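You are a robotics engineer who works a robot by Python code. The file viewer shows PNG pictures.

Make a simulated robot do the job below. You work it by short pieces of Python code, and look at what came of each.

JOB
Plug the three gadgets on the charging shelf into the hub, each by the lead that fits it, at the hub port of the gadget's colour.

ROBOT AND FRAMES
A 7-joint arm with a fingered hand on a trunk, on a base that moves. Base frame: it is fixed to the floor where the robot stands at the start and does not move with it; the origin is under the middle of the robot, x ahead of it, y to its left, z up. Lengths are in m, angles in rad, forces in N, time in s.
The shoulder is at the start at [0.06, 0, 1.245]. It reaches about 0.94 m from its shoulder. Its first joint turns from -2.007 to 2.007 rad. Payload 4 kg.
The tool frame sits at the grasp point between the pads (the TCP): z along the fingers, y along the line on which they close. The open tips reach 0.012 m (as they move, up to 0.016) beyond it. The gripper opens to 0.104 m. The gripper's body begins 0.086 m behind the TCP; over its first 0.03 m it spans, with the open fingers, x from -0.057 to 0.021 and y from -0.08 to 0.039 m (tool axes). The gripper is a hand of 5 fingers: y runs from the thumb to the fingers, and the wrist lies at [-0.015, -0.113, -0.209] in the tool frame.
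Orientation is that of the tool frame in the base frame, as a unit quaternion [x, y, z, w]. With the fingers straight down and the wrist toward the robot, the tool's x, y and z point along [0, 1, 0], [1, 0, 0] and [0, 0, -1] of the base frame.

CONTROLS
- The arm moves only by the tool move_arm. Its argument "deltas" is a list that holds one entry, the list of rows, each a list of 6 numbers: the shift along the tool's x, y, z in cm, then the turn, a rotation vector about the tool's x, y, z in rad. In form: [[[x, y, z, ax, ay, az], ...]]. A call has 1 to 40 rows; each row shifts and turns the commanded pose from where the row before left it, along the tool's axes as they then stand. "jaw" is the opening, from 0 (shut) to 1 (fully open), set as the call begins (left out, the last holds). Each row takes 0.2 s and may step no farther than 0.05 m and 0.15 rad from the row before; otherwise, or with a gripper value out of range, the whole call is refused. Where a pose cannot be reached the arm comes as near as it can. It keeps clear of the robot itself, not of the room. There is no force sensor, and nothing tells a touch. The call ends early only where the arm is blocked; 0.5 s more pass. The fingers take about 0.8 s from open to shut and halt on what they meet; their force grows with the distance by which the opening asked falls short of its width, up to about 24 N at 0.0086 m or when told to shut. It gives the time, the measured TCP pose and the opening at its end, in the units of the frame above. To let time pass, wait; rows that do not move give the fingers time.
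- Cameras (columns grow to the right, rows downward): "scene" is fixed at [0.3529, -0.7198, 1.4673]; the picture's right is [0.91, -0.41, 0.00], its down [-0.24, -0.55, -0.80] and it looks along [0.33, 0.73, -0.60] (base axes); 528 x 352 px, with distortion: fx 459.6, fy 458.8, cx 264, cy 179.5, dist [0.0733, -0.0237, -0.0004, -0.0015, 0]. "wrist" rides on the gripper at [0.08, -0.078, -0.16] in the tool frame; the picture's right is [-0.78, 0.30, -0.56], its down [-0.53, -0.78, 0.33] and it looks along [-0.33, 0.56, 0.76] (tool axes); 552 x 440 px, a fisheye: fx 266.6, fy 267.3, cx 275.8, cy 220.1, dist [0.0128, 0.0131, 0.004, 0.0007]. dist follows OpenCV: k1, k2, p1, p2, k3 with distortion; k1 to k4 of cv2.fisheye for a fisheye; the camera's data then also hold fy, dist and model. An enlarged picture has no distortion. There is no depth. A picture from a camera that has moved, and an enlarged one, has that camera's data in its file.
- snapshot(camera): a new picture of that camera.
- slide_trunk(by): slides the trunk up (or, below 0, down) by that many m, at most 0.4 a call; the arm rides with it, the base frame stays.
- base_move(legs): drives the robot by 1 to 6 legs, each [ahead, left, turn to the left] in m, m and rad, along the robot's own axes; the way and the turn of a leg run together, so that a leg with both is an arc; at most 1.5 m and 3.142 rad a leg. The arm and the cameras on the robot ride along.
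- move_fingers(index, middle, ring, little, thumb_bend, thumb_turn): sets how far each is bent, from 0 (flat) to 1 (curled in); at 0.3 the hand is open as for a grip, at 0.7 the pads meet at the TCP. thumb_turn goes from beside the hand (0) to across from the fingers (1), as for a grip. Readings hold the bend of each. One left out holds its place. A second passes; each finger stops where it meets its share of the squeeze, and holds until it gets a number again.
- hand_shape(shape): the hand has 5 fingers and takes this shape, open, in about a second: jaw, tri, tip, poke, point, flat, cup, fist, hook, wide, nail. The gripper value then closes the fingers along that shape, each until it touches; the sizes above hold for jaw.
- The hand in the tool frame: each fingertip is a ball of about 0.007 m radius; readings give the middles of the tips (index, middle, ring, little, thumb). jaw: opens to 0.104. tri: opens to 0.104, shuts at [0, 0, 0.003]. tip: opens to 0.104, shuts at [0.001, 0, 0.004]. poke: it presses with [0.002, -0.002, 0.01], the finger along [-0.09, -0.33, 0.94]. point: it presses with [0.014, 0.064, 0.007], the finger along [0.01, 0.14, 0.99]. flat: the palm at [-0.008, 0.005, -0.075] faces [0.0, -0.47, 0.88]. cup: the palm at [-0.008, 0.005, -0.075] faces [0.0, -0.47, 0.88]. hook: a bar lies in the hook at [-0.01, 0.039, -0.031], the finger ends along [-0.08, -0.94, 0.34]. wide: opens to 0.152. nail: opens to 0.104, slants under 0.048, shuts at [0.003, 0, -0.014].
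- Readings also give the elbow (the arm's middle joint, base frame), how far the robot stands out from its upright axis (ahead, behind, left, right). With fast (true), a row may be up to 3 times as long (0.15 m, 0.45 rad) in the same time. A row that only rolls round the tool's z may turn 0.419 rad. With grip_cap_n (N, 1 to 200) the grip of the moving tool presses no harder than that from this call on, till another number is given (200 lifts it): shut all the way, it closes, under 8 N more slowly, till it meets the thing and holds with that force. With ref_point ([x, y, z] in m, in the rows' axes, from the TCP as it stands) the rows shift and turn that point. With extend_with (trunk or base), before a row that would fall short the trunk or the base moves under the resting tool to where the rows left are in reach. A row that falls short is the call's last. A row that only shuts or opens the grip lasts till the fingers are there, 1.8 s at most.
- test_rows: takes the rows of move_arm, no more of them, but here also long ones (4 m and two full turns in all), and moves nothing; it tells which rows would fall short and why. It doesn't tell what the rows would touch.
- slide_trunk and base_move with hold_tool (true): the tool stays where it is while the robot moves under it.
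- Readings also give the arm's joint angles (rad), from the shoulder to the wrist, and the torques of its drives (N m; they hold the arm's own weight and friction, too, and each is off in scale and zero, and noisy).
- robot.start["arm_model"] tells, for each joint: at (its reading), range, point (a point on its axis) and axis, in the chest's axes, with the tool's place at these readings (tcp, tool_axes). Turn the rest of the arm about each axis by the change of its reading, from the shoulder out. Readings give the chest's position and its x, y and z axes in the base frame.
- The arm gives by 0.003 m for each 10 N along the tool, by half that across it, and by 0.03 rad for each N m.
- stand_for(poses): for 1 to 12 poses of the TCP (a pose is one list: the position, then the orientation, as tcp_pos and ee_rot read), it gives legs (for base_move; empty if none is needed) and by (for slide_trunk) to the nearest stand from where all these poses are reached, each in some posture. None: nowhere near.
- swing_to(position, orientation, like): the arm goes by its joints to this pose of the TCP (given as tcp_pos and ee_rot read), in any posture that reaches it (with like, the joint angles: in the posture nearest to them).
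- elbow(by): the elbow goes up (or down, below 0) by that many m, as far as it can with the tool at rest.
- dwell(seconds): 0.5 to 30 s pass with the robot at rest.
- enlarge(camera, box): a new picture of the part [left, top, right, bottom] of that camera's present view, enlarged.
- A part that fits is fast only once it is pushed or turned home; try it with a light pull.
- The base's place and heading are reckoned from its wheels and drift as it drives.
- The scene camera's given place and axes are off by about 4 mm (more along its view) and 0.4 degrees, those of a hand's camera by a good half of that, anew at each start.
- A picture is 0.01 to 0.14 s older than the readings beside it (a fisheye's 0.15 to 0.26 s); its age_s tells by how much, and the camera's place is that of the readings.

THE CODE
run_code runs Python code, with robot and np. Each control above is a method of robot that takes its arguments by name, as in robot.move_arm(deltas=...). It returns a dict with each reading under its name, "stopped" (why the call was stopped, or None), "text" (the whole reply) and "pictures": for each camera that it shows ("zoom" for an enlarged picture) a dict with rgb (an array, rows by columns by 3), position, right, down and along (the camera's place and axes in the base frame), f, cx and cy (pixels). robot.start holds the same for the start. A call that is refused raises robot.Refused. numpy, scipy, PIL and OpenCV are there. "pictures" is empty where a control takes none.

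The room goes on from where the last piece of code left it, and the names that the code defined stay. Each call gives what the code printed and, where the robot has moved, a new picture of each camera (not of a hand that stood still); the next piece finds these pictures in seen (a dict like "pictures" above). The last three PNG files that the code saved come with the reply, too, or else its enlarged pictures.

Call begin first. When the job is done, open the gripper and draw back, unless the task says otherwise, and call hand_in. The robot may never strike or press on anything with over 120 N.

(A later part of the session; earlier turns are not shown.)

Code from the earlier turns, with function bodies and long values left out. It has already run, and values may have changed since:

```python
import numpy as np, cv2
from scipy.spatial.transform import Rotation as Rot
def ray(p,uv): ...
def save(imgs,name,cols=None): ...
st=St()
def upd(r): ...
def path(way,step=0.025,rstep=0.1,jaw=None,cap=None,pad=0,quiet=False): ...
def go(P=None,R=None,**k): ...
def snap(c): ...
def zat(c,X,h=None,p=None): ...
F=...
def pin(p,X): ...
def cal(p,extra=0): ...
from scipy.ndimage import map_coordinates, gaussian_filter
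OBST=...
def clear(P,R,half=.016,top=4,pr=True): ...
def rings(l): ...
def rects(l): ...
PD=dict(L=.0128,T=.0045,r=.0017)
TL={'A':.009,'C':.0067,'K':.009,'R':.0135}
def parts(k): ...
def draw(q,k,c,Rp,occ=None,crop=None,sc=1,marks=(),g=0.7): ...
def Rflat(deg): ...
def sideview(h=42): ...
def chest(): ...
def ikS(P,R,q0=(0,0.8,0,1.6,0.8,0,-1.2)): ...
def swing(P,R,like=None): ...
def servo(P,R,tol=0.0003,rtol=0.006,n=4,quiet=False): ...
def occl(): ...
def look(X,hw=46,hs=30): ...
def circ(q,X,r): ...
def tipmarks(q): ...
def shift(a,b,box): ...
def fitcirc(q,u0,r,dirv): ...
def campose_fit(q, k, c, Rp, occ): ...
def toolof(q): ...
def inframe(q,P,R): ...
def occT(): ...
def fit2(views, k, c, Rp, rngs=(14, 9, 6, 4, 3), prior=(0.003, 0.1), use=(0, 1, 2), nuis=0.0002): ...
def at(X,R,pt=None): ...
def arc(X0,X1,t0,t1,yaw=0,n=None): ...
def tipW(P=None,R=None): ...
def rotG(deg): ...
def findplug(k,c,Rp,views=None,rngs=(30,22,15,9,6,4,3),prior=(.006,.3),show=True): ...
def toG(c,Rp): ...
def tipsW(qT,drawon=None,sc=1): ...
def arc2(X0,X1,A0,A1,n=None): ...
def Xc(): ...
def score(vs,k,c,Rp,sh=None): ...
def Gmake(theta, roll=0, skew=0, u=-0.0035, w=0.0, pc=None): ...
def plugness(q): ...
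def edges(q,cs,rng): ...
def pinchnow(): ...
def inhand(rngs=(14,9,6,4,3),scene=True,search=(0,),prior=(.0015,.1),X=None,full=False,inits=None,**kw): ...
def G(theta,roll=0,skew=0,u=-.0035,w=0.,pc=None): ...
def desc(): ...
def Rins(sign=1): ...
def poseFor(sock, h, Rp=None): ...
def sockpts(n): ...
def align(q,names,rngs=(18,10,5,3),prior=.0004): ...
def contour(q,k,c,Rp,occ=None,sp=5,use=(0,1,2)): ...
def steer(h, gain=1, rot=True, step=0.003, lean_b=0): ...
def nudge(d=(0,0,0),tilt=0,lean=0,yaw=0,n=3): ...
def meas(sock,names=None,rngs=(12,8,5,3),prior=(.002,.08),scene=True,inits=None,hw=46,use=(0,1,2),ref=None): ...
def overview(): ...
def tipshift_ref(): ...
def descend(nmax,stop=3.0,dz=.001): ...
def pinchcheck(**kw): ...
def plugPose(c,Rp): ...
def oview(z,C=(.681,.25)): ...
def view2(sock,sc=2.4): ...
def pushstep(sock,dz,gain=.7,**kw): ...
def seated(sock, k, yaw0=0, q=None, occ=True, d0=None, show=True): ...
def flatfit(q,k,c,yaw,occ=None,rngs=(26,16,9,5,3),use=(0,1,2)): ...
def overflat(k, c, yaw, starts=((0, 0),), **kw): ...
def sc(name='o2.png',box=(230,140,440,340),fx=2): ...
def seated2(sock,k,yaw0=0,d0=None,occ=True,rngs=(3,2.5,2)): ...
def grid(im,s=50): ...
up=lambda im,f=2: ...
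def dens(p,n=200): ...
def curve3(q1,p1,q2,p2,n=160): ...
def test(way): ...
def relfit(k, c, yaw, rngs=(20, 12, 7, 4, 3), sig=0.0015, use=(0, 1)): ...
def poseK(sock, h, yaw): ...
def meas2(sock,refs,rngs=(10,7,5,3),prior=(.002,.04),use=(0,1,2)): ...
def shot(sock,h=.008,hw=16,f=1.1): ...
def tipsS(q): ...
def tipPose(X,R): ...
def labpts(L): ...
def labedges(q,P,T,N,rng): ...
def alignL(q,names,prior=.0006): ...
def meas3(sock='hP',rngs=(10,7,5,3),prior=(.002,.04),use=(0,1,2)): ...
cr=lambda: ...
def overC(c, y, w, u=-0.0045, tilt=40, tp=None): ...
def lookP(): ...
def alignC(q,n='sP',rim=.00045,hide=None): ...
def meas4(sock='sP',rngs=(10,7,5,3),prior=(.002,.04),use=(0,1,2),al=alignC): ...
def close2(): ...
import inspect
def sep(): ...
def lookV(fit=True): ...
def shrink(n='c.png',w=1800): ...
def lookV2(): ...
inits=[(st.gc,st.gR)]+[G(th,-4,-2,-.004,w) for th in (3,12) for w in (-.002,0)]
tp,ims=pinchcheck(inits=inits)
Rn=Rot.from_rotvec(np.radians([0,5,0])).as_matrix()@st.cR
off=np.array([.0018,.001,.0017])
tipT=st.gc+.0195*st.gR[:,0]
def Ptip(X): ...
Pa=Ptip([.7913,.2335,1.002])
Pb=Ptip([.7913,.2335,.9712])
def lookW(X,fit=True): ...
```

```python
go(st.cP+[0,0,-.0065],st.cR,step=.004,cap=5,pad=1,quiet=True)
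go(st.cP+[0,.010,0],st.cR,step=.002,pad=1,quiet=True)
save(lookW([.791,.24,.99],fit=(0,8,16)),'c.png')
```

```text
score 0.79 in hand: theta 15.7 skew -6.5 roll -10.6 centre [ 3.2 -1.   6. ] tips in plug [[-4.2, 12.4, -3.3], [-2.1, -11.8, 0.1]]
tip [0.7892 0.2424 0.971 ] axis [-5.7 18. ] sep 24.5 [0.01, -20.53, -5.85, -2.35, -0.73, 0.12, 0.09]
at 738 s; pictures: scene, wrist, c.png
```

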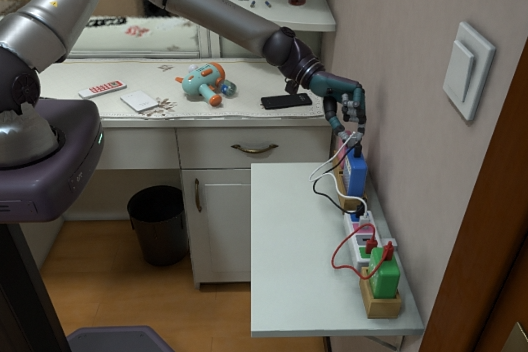

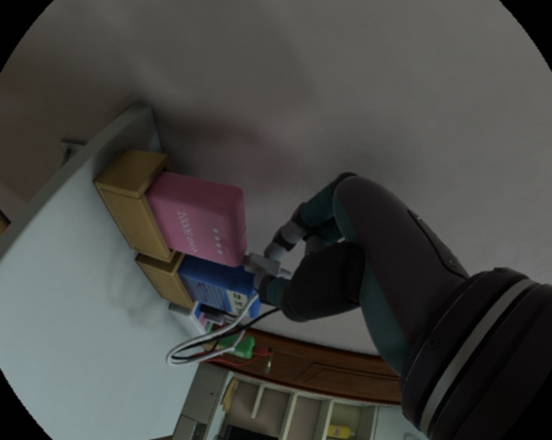

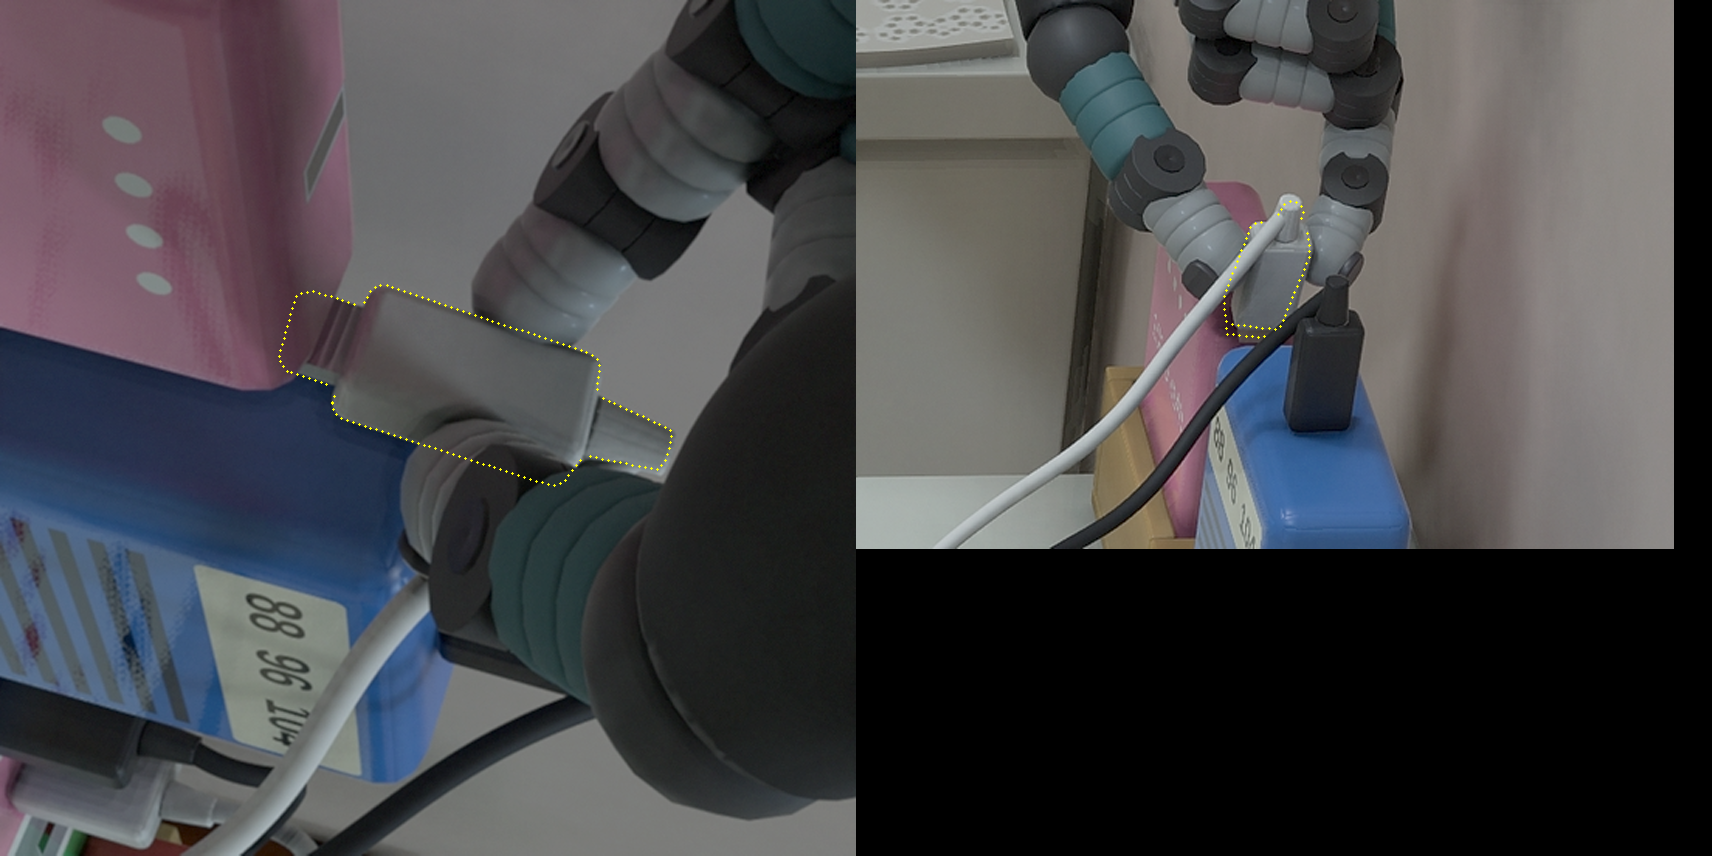

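```python
go(st.cP+[0,.0075,0],st.cR,step=.002,pad=1,quiet=True)
a=lookW([.791,.24,.99],fit=(8,16,24))
go(st.cP+[0,-.004,0],st.cR,step=.002,cap=8,quiet=True)
go(st.cP+[0,0,.022],st.cR,step=.008,pad=1,quiet=True)
tp,ims=pinchcheck(search=(-8,0,8));print('sep',sep(),st.r['opening']);save(a,'a.png');save(ims,'c.png')
```

```text
score 0.79 in hand: theta 39.2 skew -5.4 roll -7.8 centre [ 1.4 -0.6  7.9] tips in plug [[-3.9, 12.0, -4.2], [-2.8, -12.2, -1.7]]
tip [0.7909 0.2381 0.9703] axis [-2.5 -5.1] sep 24.3 [-0.13, -20.81, -5.64, -2.65, -0.75, 0.09, 0.1]
in hand: theta 33.4 skew -2.5 roll -8.5 centre [ 1.8 -0.2  8.3] tips in plug [[-4.1, 11.5, -3.8], [-3.2, -11.1, -2.1]]
  score 0.9 shift [array([-0. ,  0. , -0.1])] t 744.9
 tips tool [[0.8, 12.2, 4.8], [0.2, -11.7, 3.3]] in plug [[-3.3, 11.8, -4.1], [-3.6, -12.0, -1.5]]
sep 22.8 0.0088
at 745 s; pictures: scene, wrist, a.png, c.png
```

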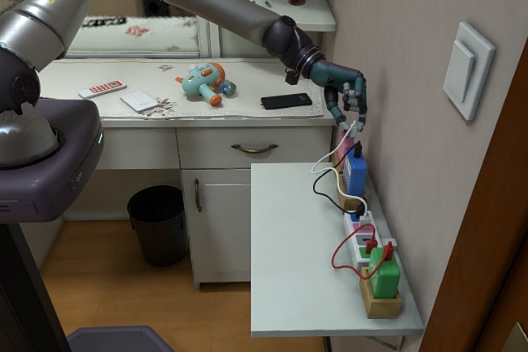

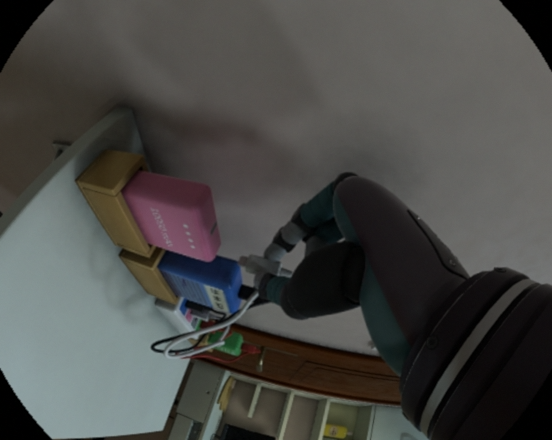

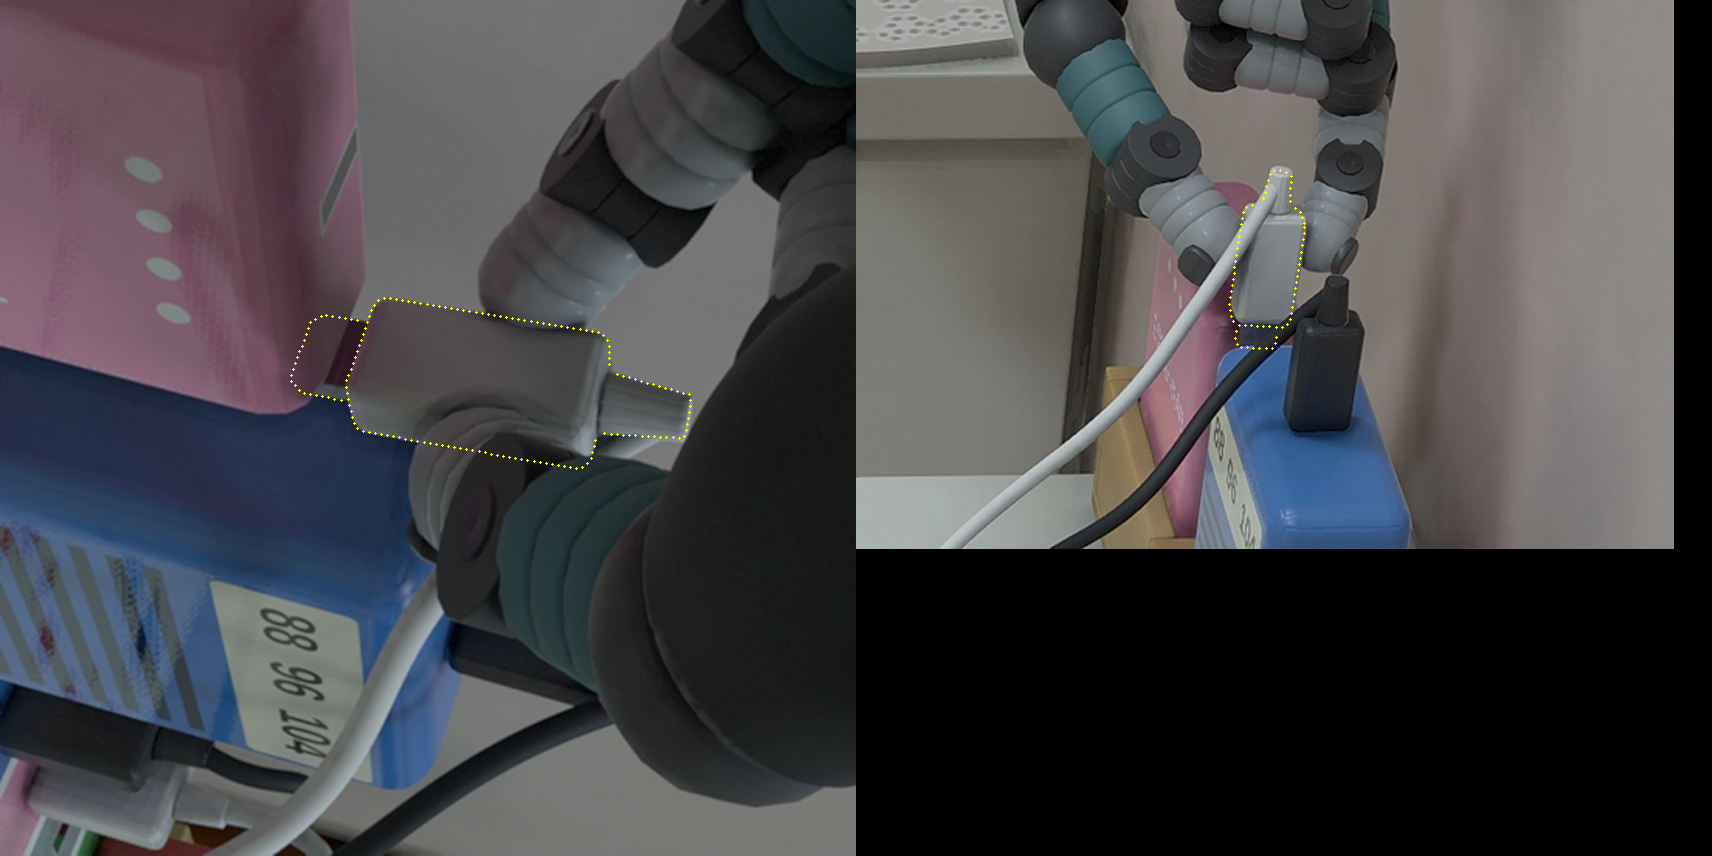

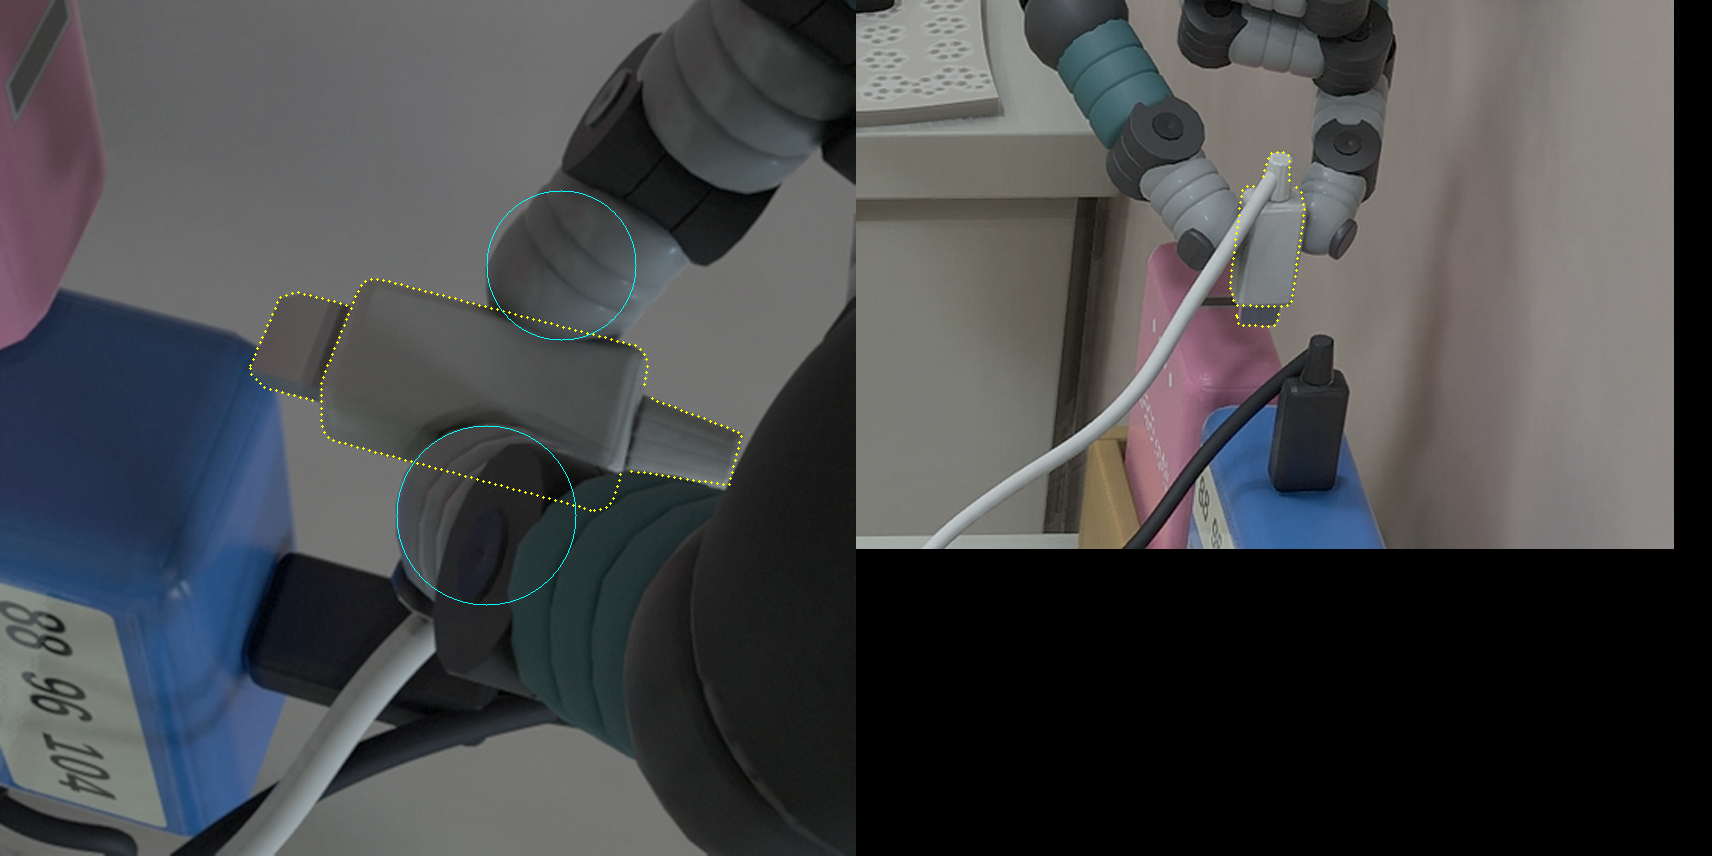

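```python
Rp=st.cR@st.gR;print(Rp.round(3))
Rn=Rot.from_rotvec(np.radians([0,0,0])).as_matrix()@st.cR
tipT=st.gc+.0195*st.gR[:,0]
Pn=F['sP']+[0,0,.012]-Rn@tipT+np.array([.001,.0015,.0017])
path([(Pn+[0,-.01,.003],Rn),(Pn,Rn)],step=.012,pad=1,quiet=True)
upd(robot.dwell(seconds=.5))
def slotnow():
    out=[]
    for i in range(3):
        q=cal(zat('scene',F['sP']+[0,0,.002*i],30));q2,x,n=alignC(q)
        u=pin(q2,F['sP']);o,d=ray(q,u);X=o+d*(F['sP'][2]-o[2])/d[2];out.append(X-F['sP']);print('slot shift mm',(1000*(X-F['sP'])).round(2),n)
    return np.mean(out,0)
ds=slotnow()
meas4();save(view2('sP'),'v.png')
```

```text
[[-0.003  0.998 -0.055]
 [ 0.021 -0.055 -0.998]
 [-1.    -0.005 -0.021]]
slot shift mm [0.53 0.25 0.  ] 0.1
slot shift mm [0.53 0.25 0.  ] 0.1
slot shift mm [0.58 0.12 0.  ] 0.1
tip-socket mm [-1.28 -0.43 12.05] lean a,b [0.1 0.7] yaw -3.0 | score 0.85 cam shift [-0.1 -0.5  1.4] n 0.1 open 0.0088 cmd z 1.0164 real z 1.0148 [0.25, -20.88, -5.66, -2.87, -0.93, 0.21, 0.08]
in hand: theta 33.6 skew -2.3 roll -8.1 centre [ 1.7 -0.   8.7] tips in plug [[-4.2, 11.3, -4.1], [-3.4, -11.4, -2.5]]
at 747 s; pictures: scene, wrist, v.png
```

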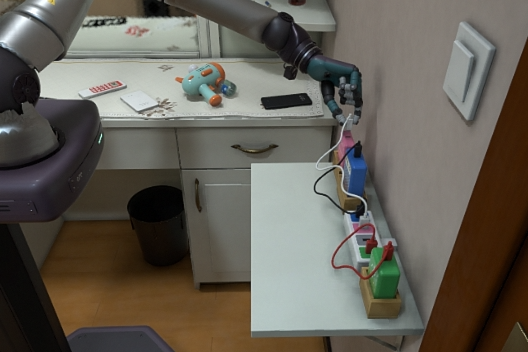

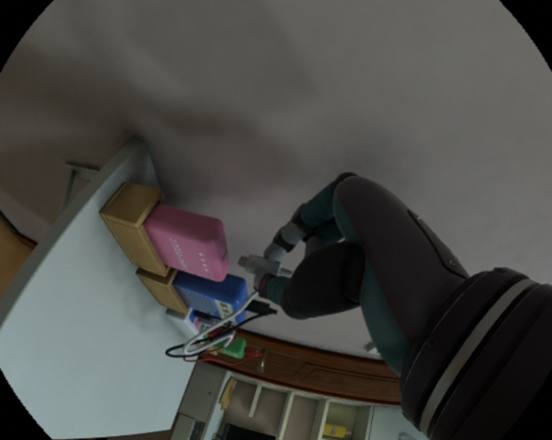

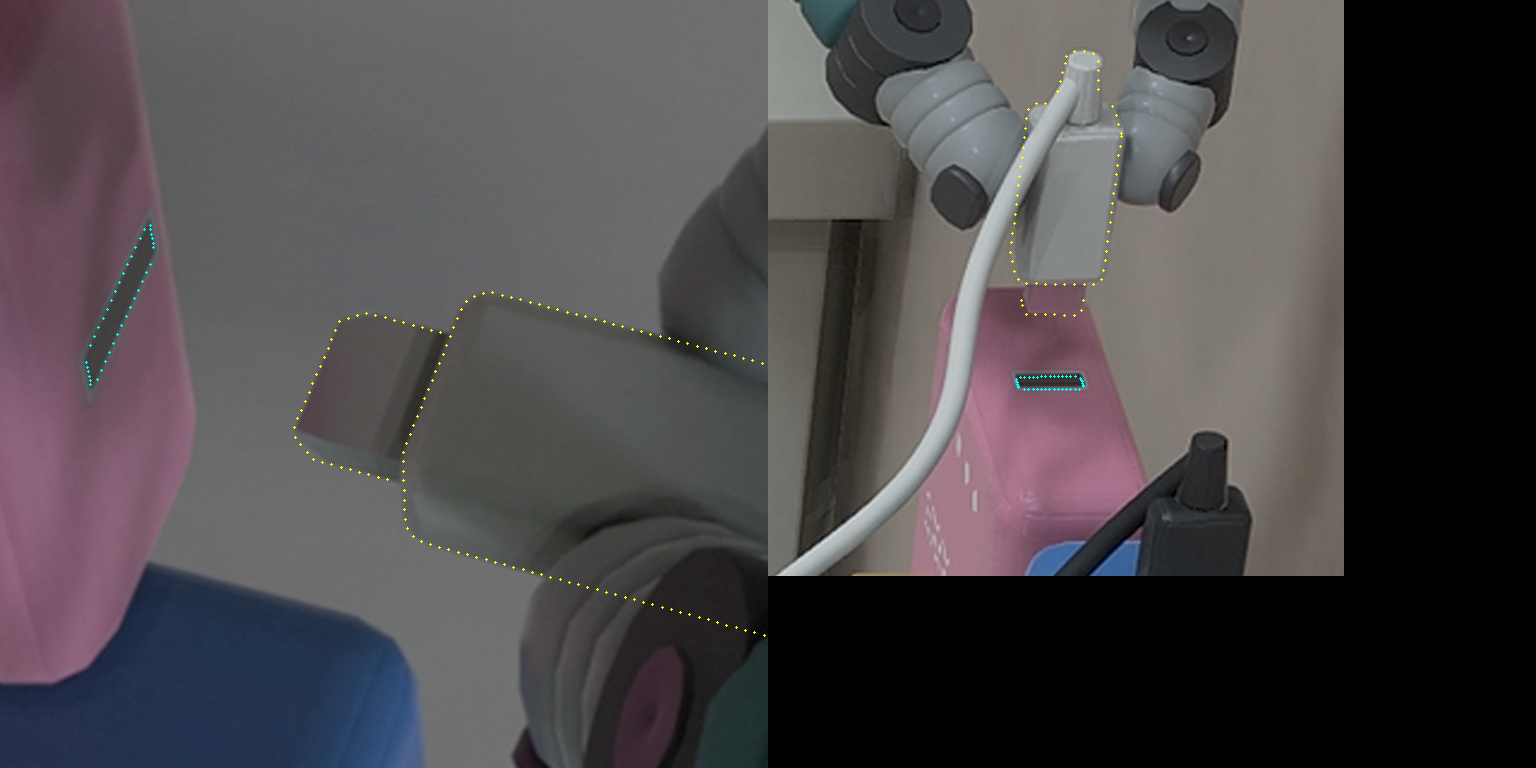

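```python
F['sP']=F['sP']+[.0005,.0002,0]
st.zmin=F['sP'][2]-.0003
nudge((1.5,.4,-7.5),yaw=1.5,n=4)
meas4()
steer(.002,gain=.8,rot=False,step=.001)
meas4();save(view2('sP'),'v.png');save(close2(),'c.png')
```

```text
tip-socket mm [1.03 0.64 4.25] lean a,b [-0.1  1.1] yaw -2.0 | score 0.86 cam shift [-0.7 -0.5  0.1] n 0.09 open 0.0088 cmd z 1.0089 real z 1.0069 [0.32, -21.24, -5.71, -2.62, -0.84, 0.22, 0.06]
in hand: theta 33.2 skew -2.4 roll -8.3 centre [ 1.8 -0.2  8.4] tips in plug [[-4.1, 11.5, -4.0], [-3.2, -11.2, -2.3]]
tip-socket mm [ 0.12 -0.42  2.45] lean a,b [0.1 0.9] yaw -1.6 | score 0.88 cam shift [ 0.1 -0.7  2.6] n 0.083 open 0.0088 cmd z 1.0066 real z 1.0052 [0.29, -21.1, -5.78, -2.6, -0.86, 0.21, 0.07]
in hand: theta 33.5 skew -2.3 roll -7.9 centre [ 1.7 -0.1  8.7] tips in plug [[-4.1, 11.4, -4.1], [-3.3, -11.3, -2.5]]
at 750 s; pictures: scene, wrist, v.png, c.png
```

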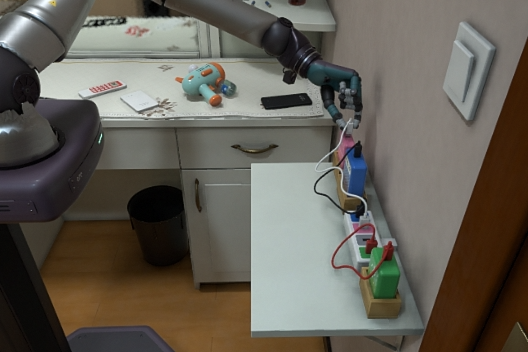

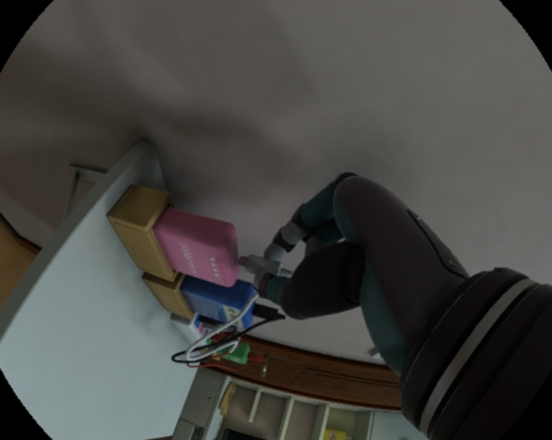

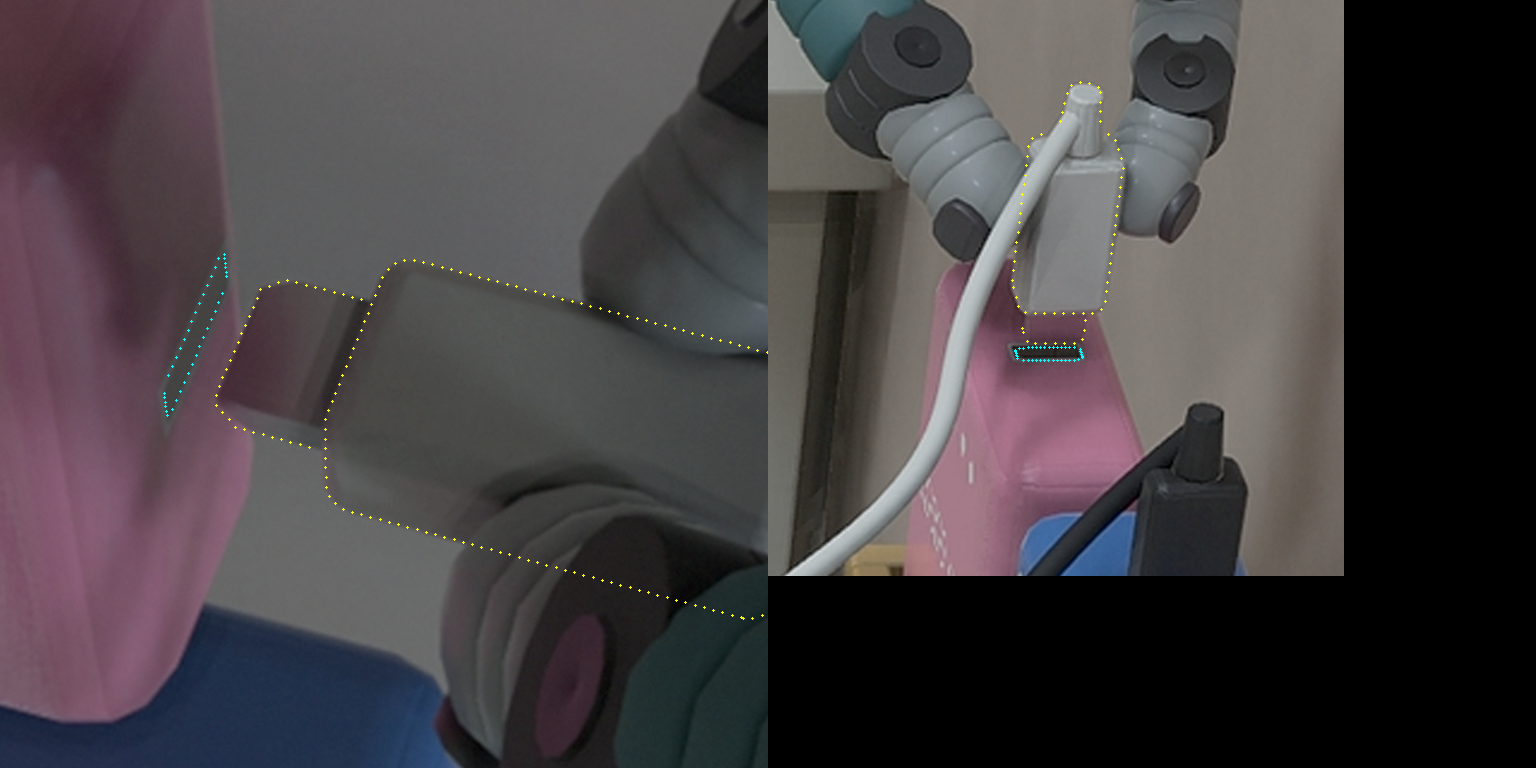

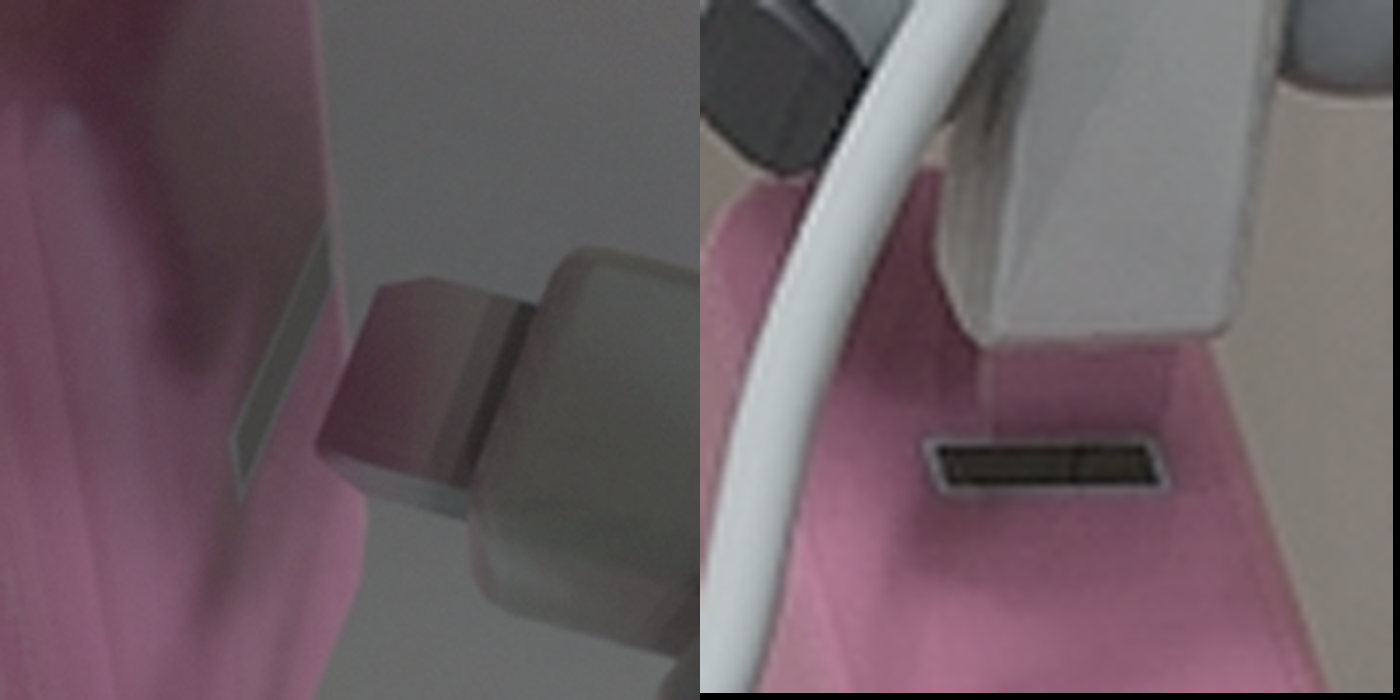

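```python
def alignS(q,n='sP'):
    # near rim and both end rims of the slot as bright lines in the scene picture
    g=gaussian_filter(q['rgb'].astype(float)[...,1],.6);P,T,N=sockpts(n);m=N[:,1]<.5;P,N=P[m],N[m]
    u=pin(q,P+N*.0003);ui=pin(q,P-N*.0003*np.where(np.abs(N[:,[1]])>.5,1.6,1));uo=pin(q,P+N*.0009*np.where(np.abs(N[:,[1]])>.5,1.4,1));w=np.where(np.abs(N[:,0])>.5,2.,1.)
    mc=lambda a:map_coordinates(g,a.T[::-1],order=1)
    S=lambda d:(w*(2*mc(u+d)-mc(ui+d)-mc(uo+d))).sum()/w.sum()
    best=max((S(np.array([x,y])),x,y) for x in np.arange(-6,6.1,.2) for y in np.arange(-4,4.1,.2));d=np.array(best[1:])
    o,dr=ray(q,pin(q,F[n])+d);v=F[n]-o;x=v-dr*(v@dr);q=dict(q);q['position']=q['position']+x;return q,x,round(best[0],1)
def meas5(sock='sP',rngs=(8,6,4,3),prior=(.002,.04),use=(0,1,2),wal=True):
    upd(robot.dwell(seconds=.5));X=st.P+st.R@(st.gc+.012*st.gR[:,0]);pw=snap('wrist')
    qw=cal(zat('wrist',X,46,pw));qs=cal(zat('scene',X,30));qs,xs,ns=alignS(qs)
    if wal: qw,x,n=alignC(qw)
    P,R=toolof(qw);o=occT();o=np.c_[P+o[:,:3]@R.T,o[:,3]];vs=[(qw,o,0 if wal else 1),(qs,o,0)];best=None;d=qw['along']
    for s0 in(0,-.0015,.0015):
        c,Rp,sh,e=fit2(vs,st.k,P+R@st.gc+s0*d,R@st.gR,rngs,prior,use=use,nuis=.001);s=score(vs,st.k,c,Rp,sh)
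        if best is None or s>best[0]+.01: best=(s,c,Rp,sh)
    s,c,Rp,sh=best
    if not wal: qw=dict(qw);qw['position']=qw['position']-sh[0];P=P-sh[0]
    st.gc=R.T@(c-P);st.gR=R.T@Rp;st.wc,st.wR,st.wP,st.wRt=c,Rp,P,R;st.vsW=[qw,qs];st.score=s
    st.tip=c+(PD['L']+TL[st.k])*Rp[:,0]-F[sock];u=Rp[:,0];v=Rp[:,1]
    print(f'tip-socket mm {(1000*st.tip).round(2)} lean a,b {np.degrees(np.arcsin(u[:2])).round(1)} yaw {np.degrees(np.arctan(v[1]/v[0])):.1f} | score {s:.2f} scene shift {(1000*xs).round(2)} {ns} cmd z {st.cP[2]:.4f} real z {P[2]:.4f} sep {sep()}',st.r['joint torques']);desc()
meas5();meas5();save(view2('sP'),'v.png')
```

```text
tip-socket mm [ 0.41 -0.71  2.39] lean a,b [0.1 0.8] yaw -1.2 | score 0.87 scene shift [ 0.34 -0.13 -0.09] 27.2 cmd z 1.0066 real z 1.0052 sep 22.8 [0.25, -20.95, -5.7, -2.47, -0.87, 0.24, 0.08]
in hand: theta 33.6 skew -2.3 roll -7.5 centre [1.5 0.1 9.1] tips in plug [[-4.3, 11.1, -4.4], [-3.4, -11.6, -3.0]]
tip-socket mm [ 0.43 -0.78  2.37] lean a,b [0.  0.9] yaw -0.9 | score 0.87 scene shift [ 0.4  -0.18 -0.14] 27.8 cmd z 1.0066 real z 1.0052 sep 22.8 [0.38, -20.94, -5.82, -2.67, -0.87, 0.23, 0.06]
in hand: theta 33.5 skew -2.4 roll -7.2 centre [1.5 0.1 9.2] tips in plug [[-4.3, 11.1, -4.4], [-3.4, -11.6, -3.1]]
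at 751 s; pictures: scene, wrist, v.png
```

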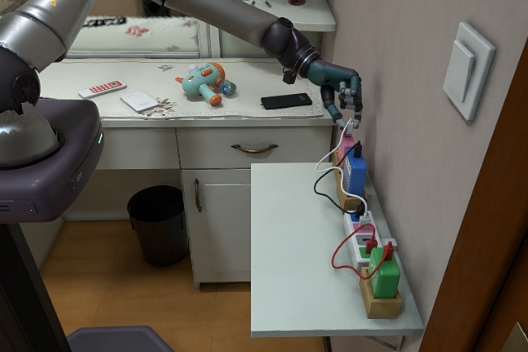

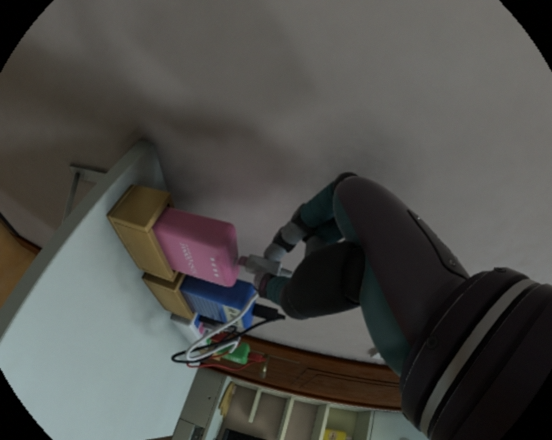

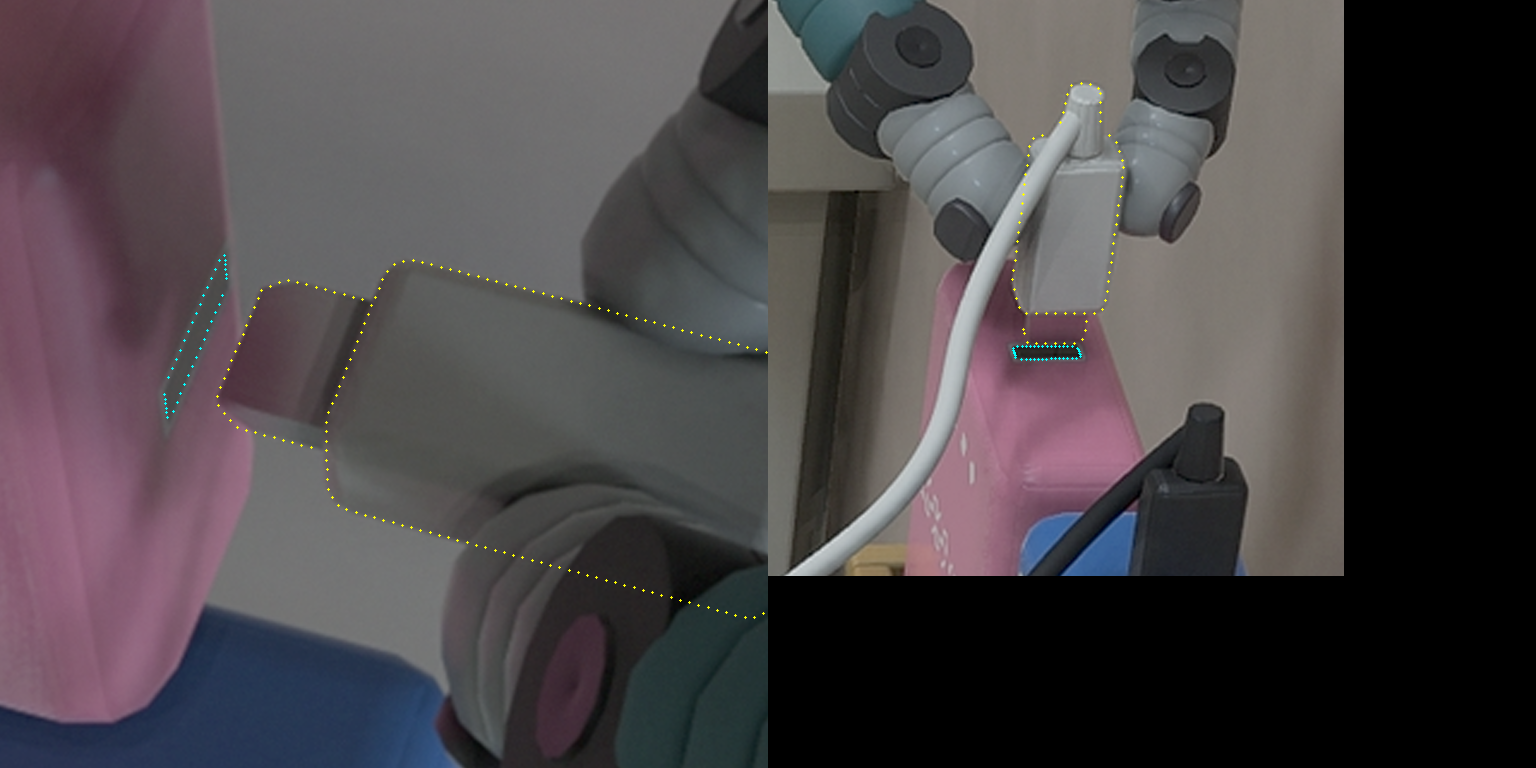

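```python
nudge((-.35,.55,-1.6),n=3)
meas5();save(view2('sP'),'v.png');save(close2(),'c.png')
```

```text
tip-socket mm [0.19 0.17 0.9 ] lean a,b [ 1.  -1.1] yaw -0.1 | score 0.85 scene shift [ 0.4  -0.18 -0.14] 30.1 cmd z 1.0050 real z 1.0034 sep 22.8 [0.35, -20.8, -5.43, -2.63, -0.76, 0.22, 0.05]
in hand: theta 35.4 skew -1.5 roll -6.3 centre [ 1.7 -0.2  8.3] tips in plug [[-3.9, 11.7, -3.3], [-3.4, -11.0, -2.4]]
at 753 s; pictures: scene, wrist, v.png, c.png
```

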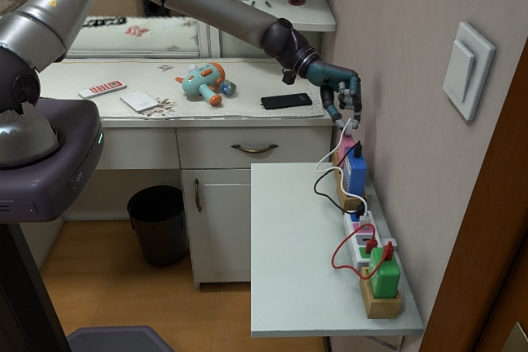

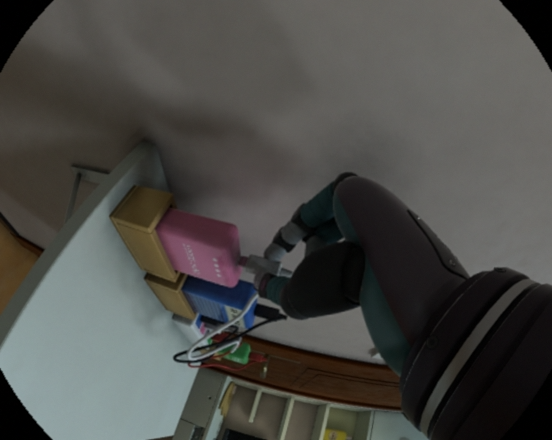

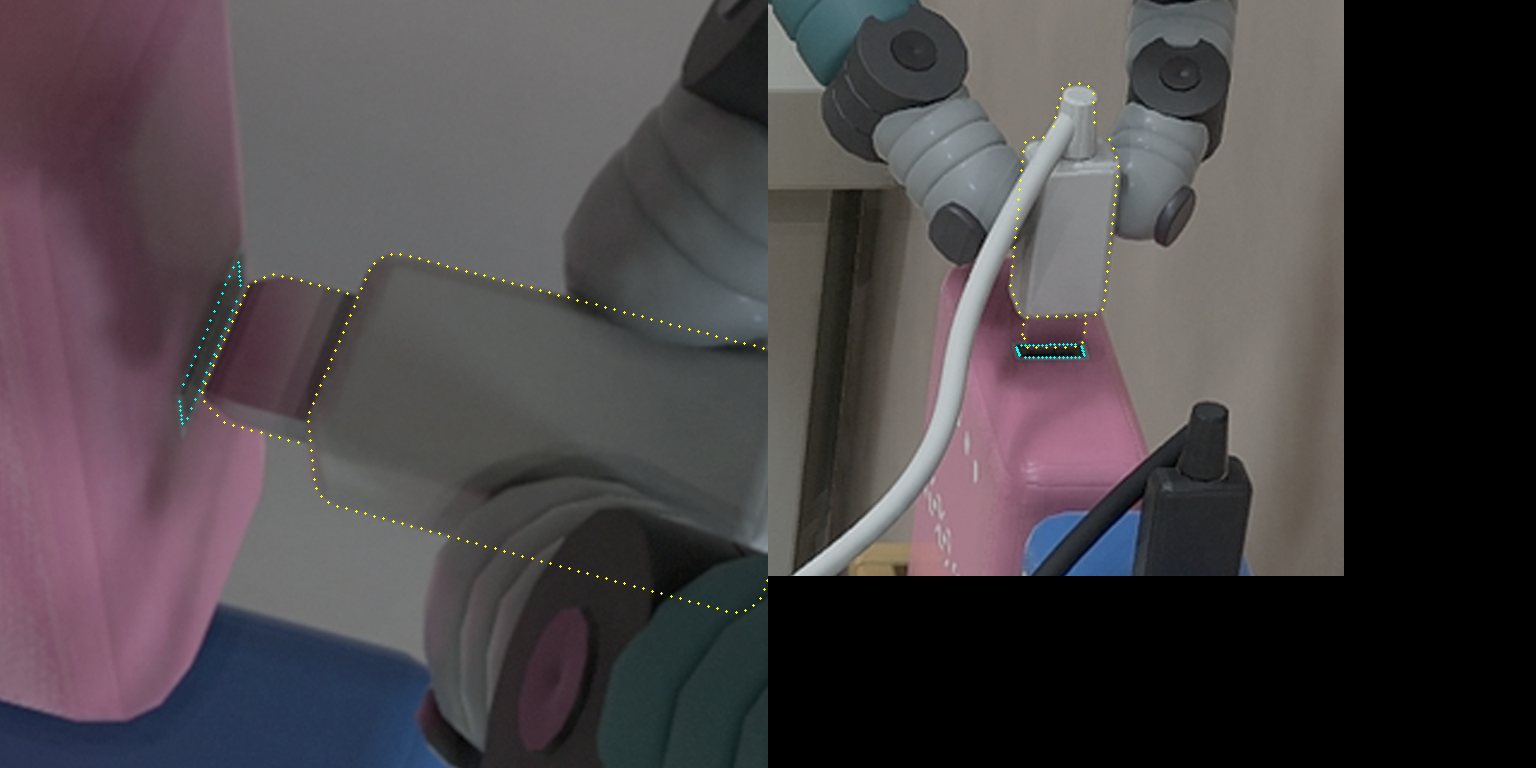

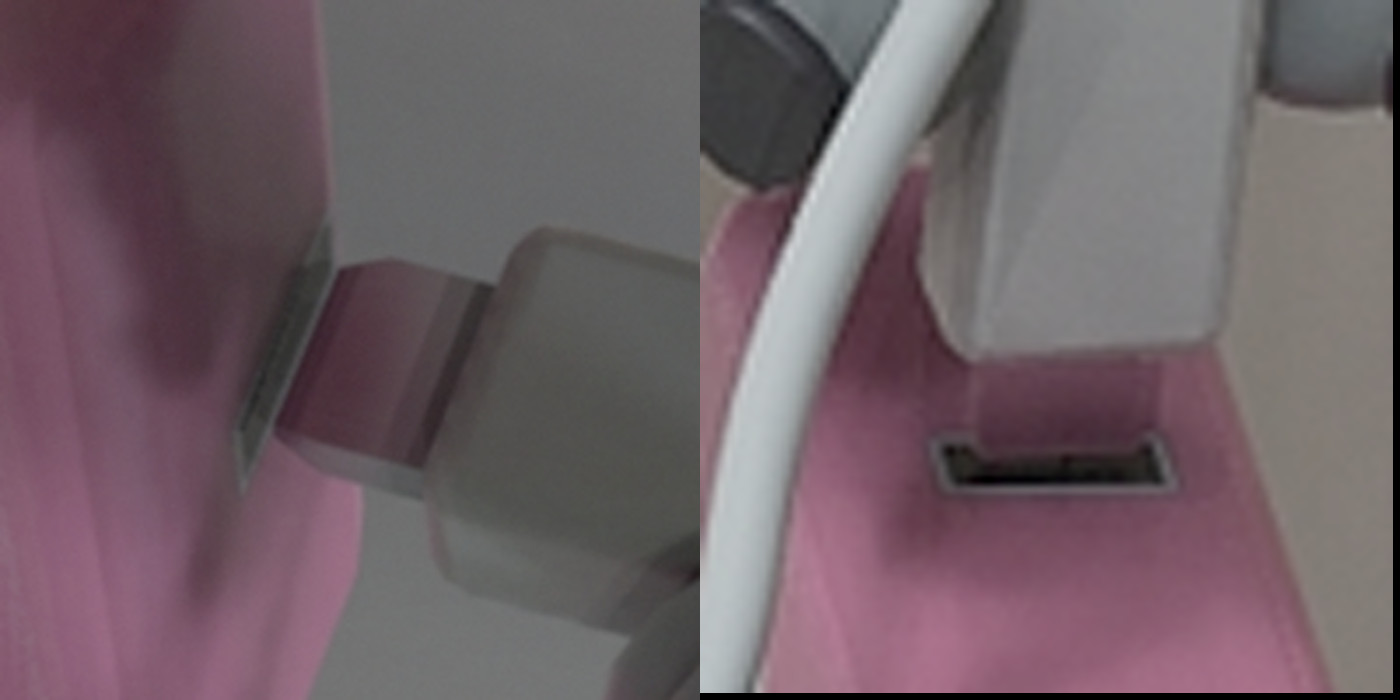

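```python
st.zmin=None
nudge((-.1,-.1,-2.4),n=4)
meas5(use=(0,2),wal=False);save(view2('sP'),'v.png');save(close2(),'c.png')
```

```text
tip-socket mm [ 0.46  0.03 -1.52] lean a,b [ 3.9 -7.4] yaw 0.0 | score 0.75 scene shift [ 0.34 -0.13 -0.09] 29.0 cmd z 1.0026 real z 1.0002 sep 22.6 [0.36, -19.45, -4.87, -1.92, -0.23, 0.16, 0.15]
in hand: theta 42.0 skew 0.5 roll -6.4 centre [ 1.8 -0.7  7. ] tips in plug [[-2.9, 12.5, -2.0], [-3.9, -10.0, 0.4]]
at 754 s; pictures: scene, wrist, v.png, c.png
```

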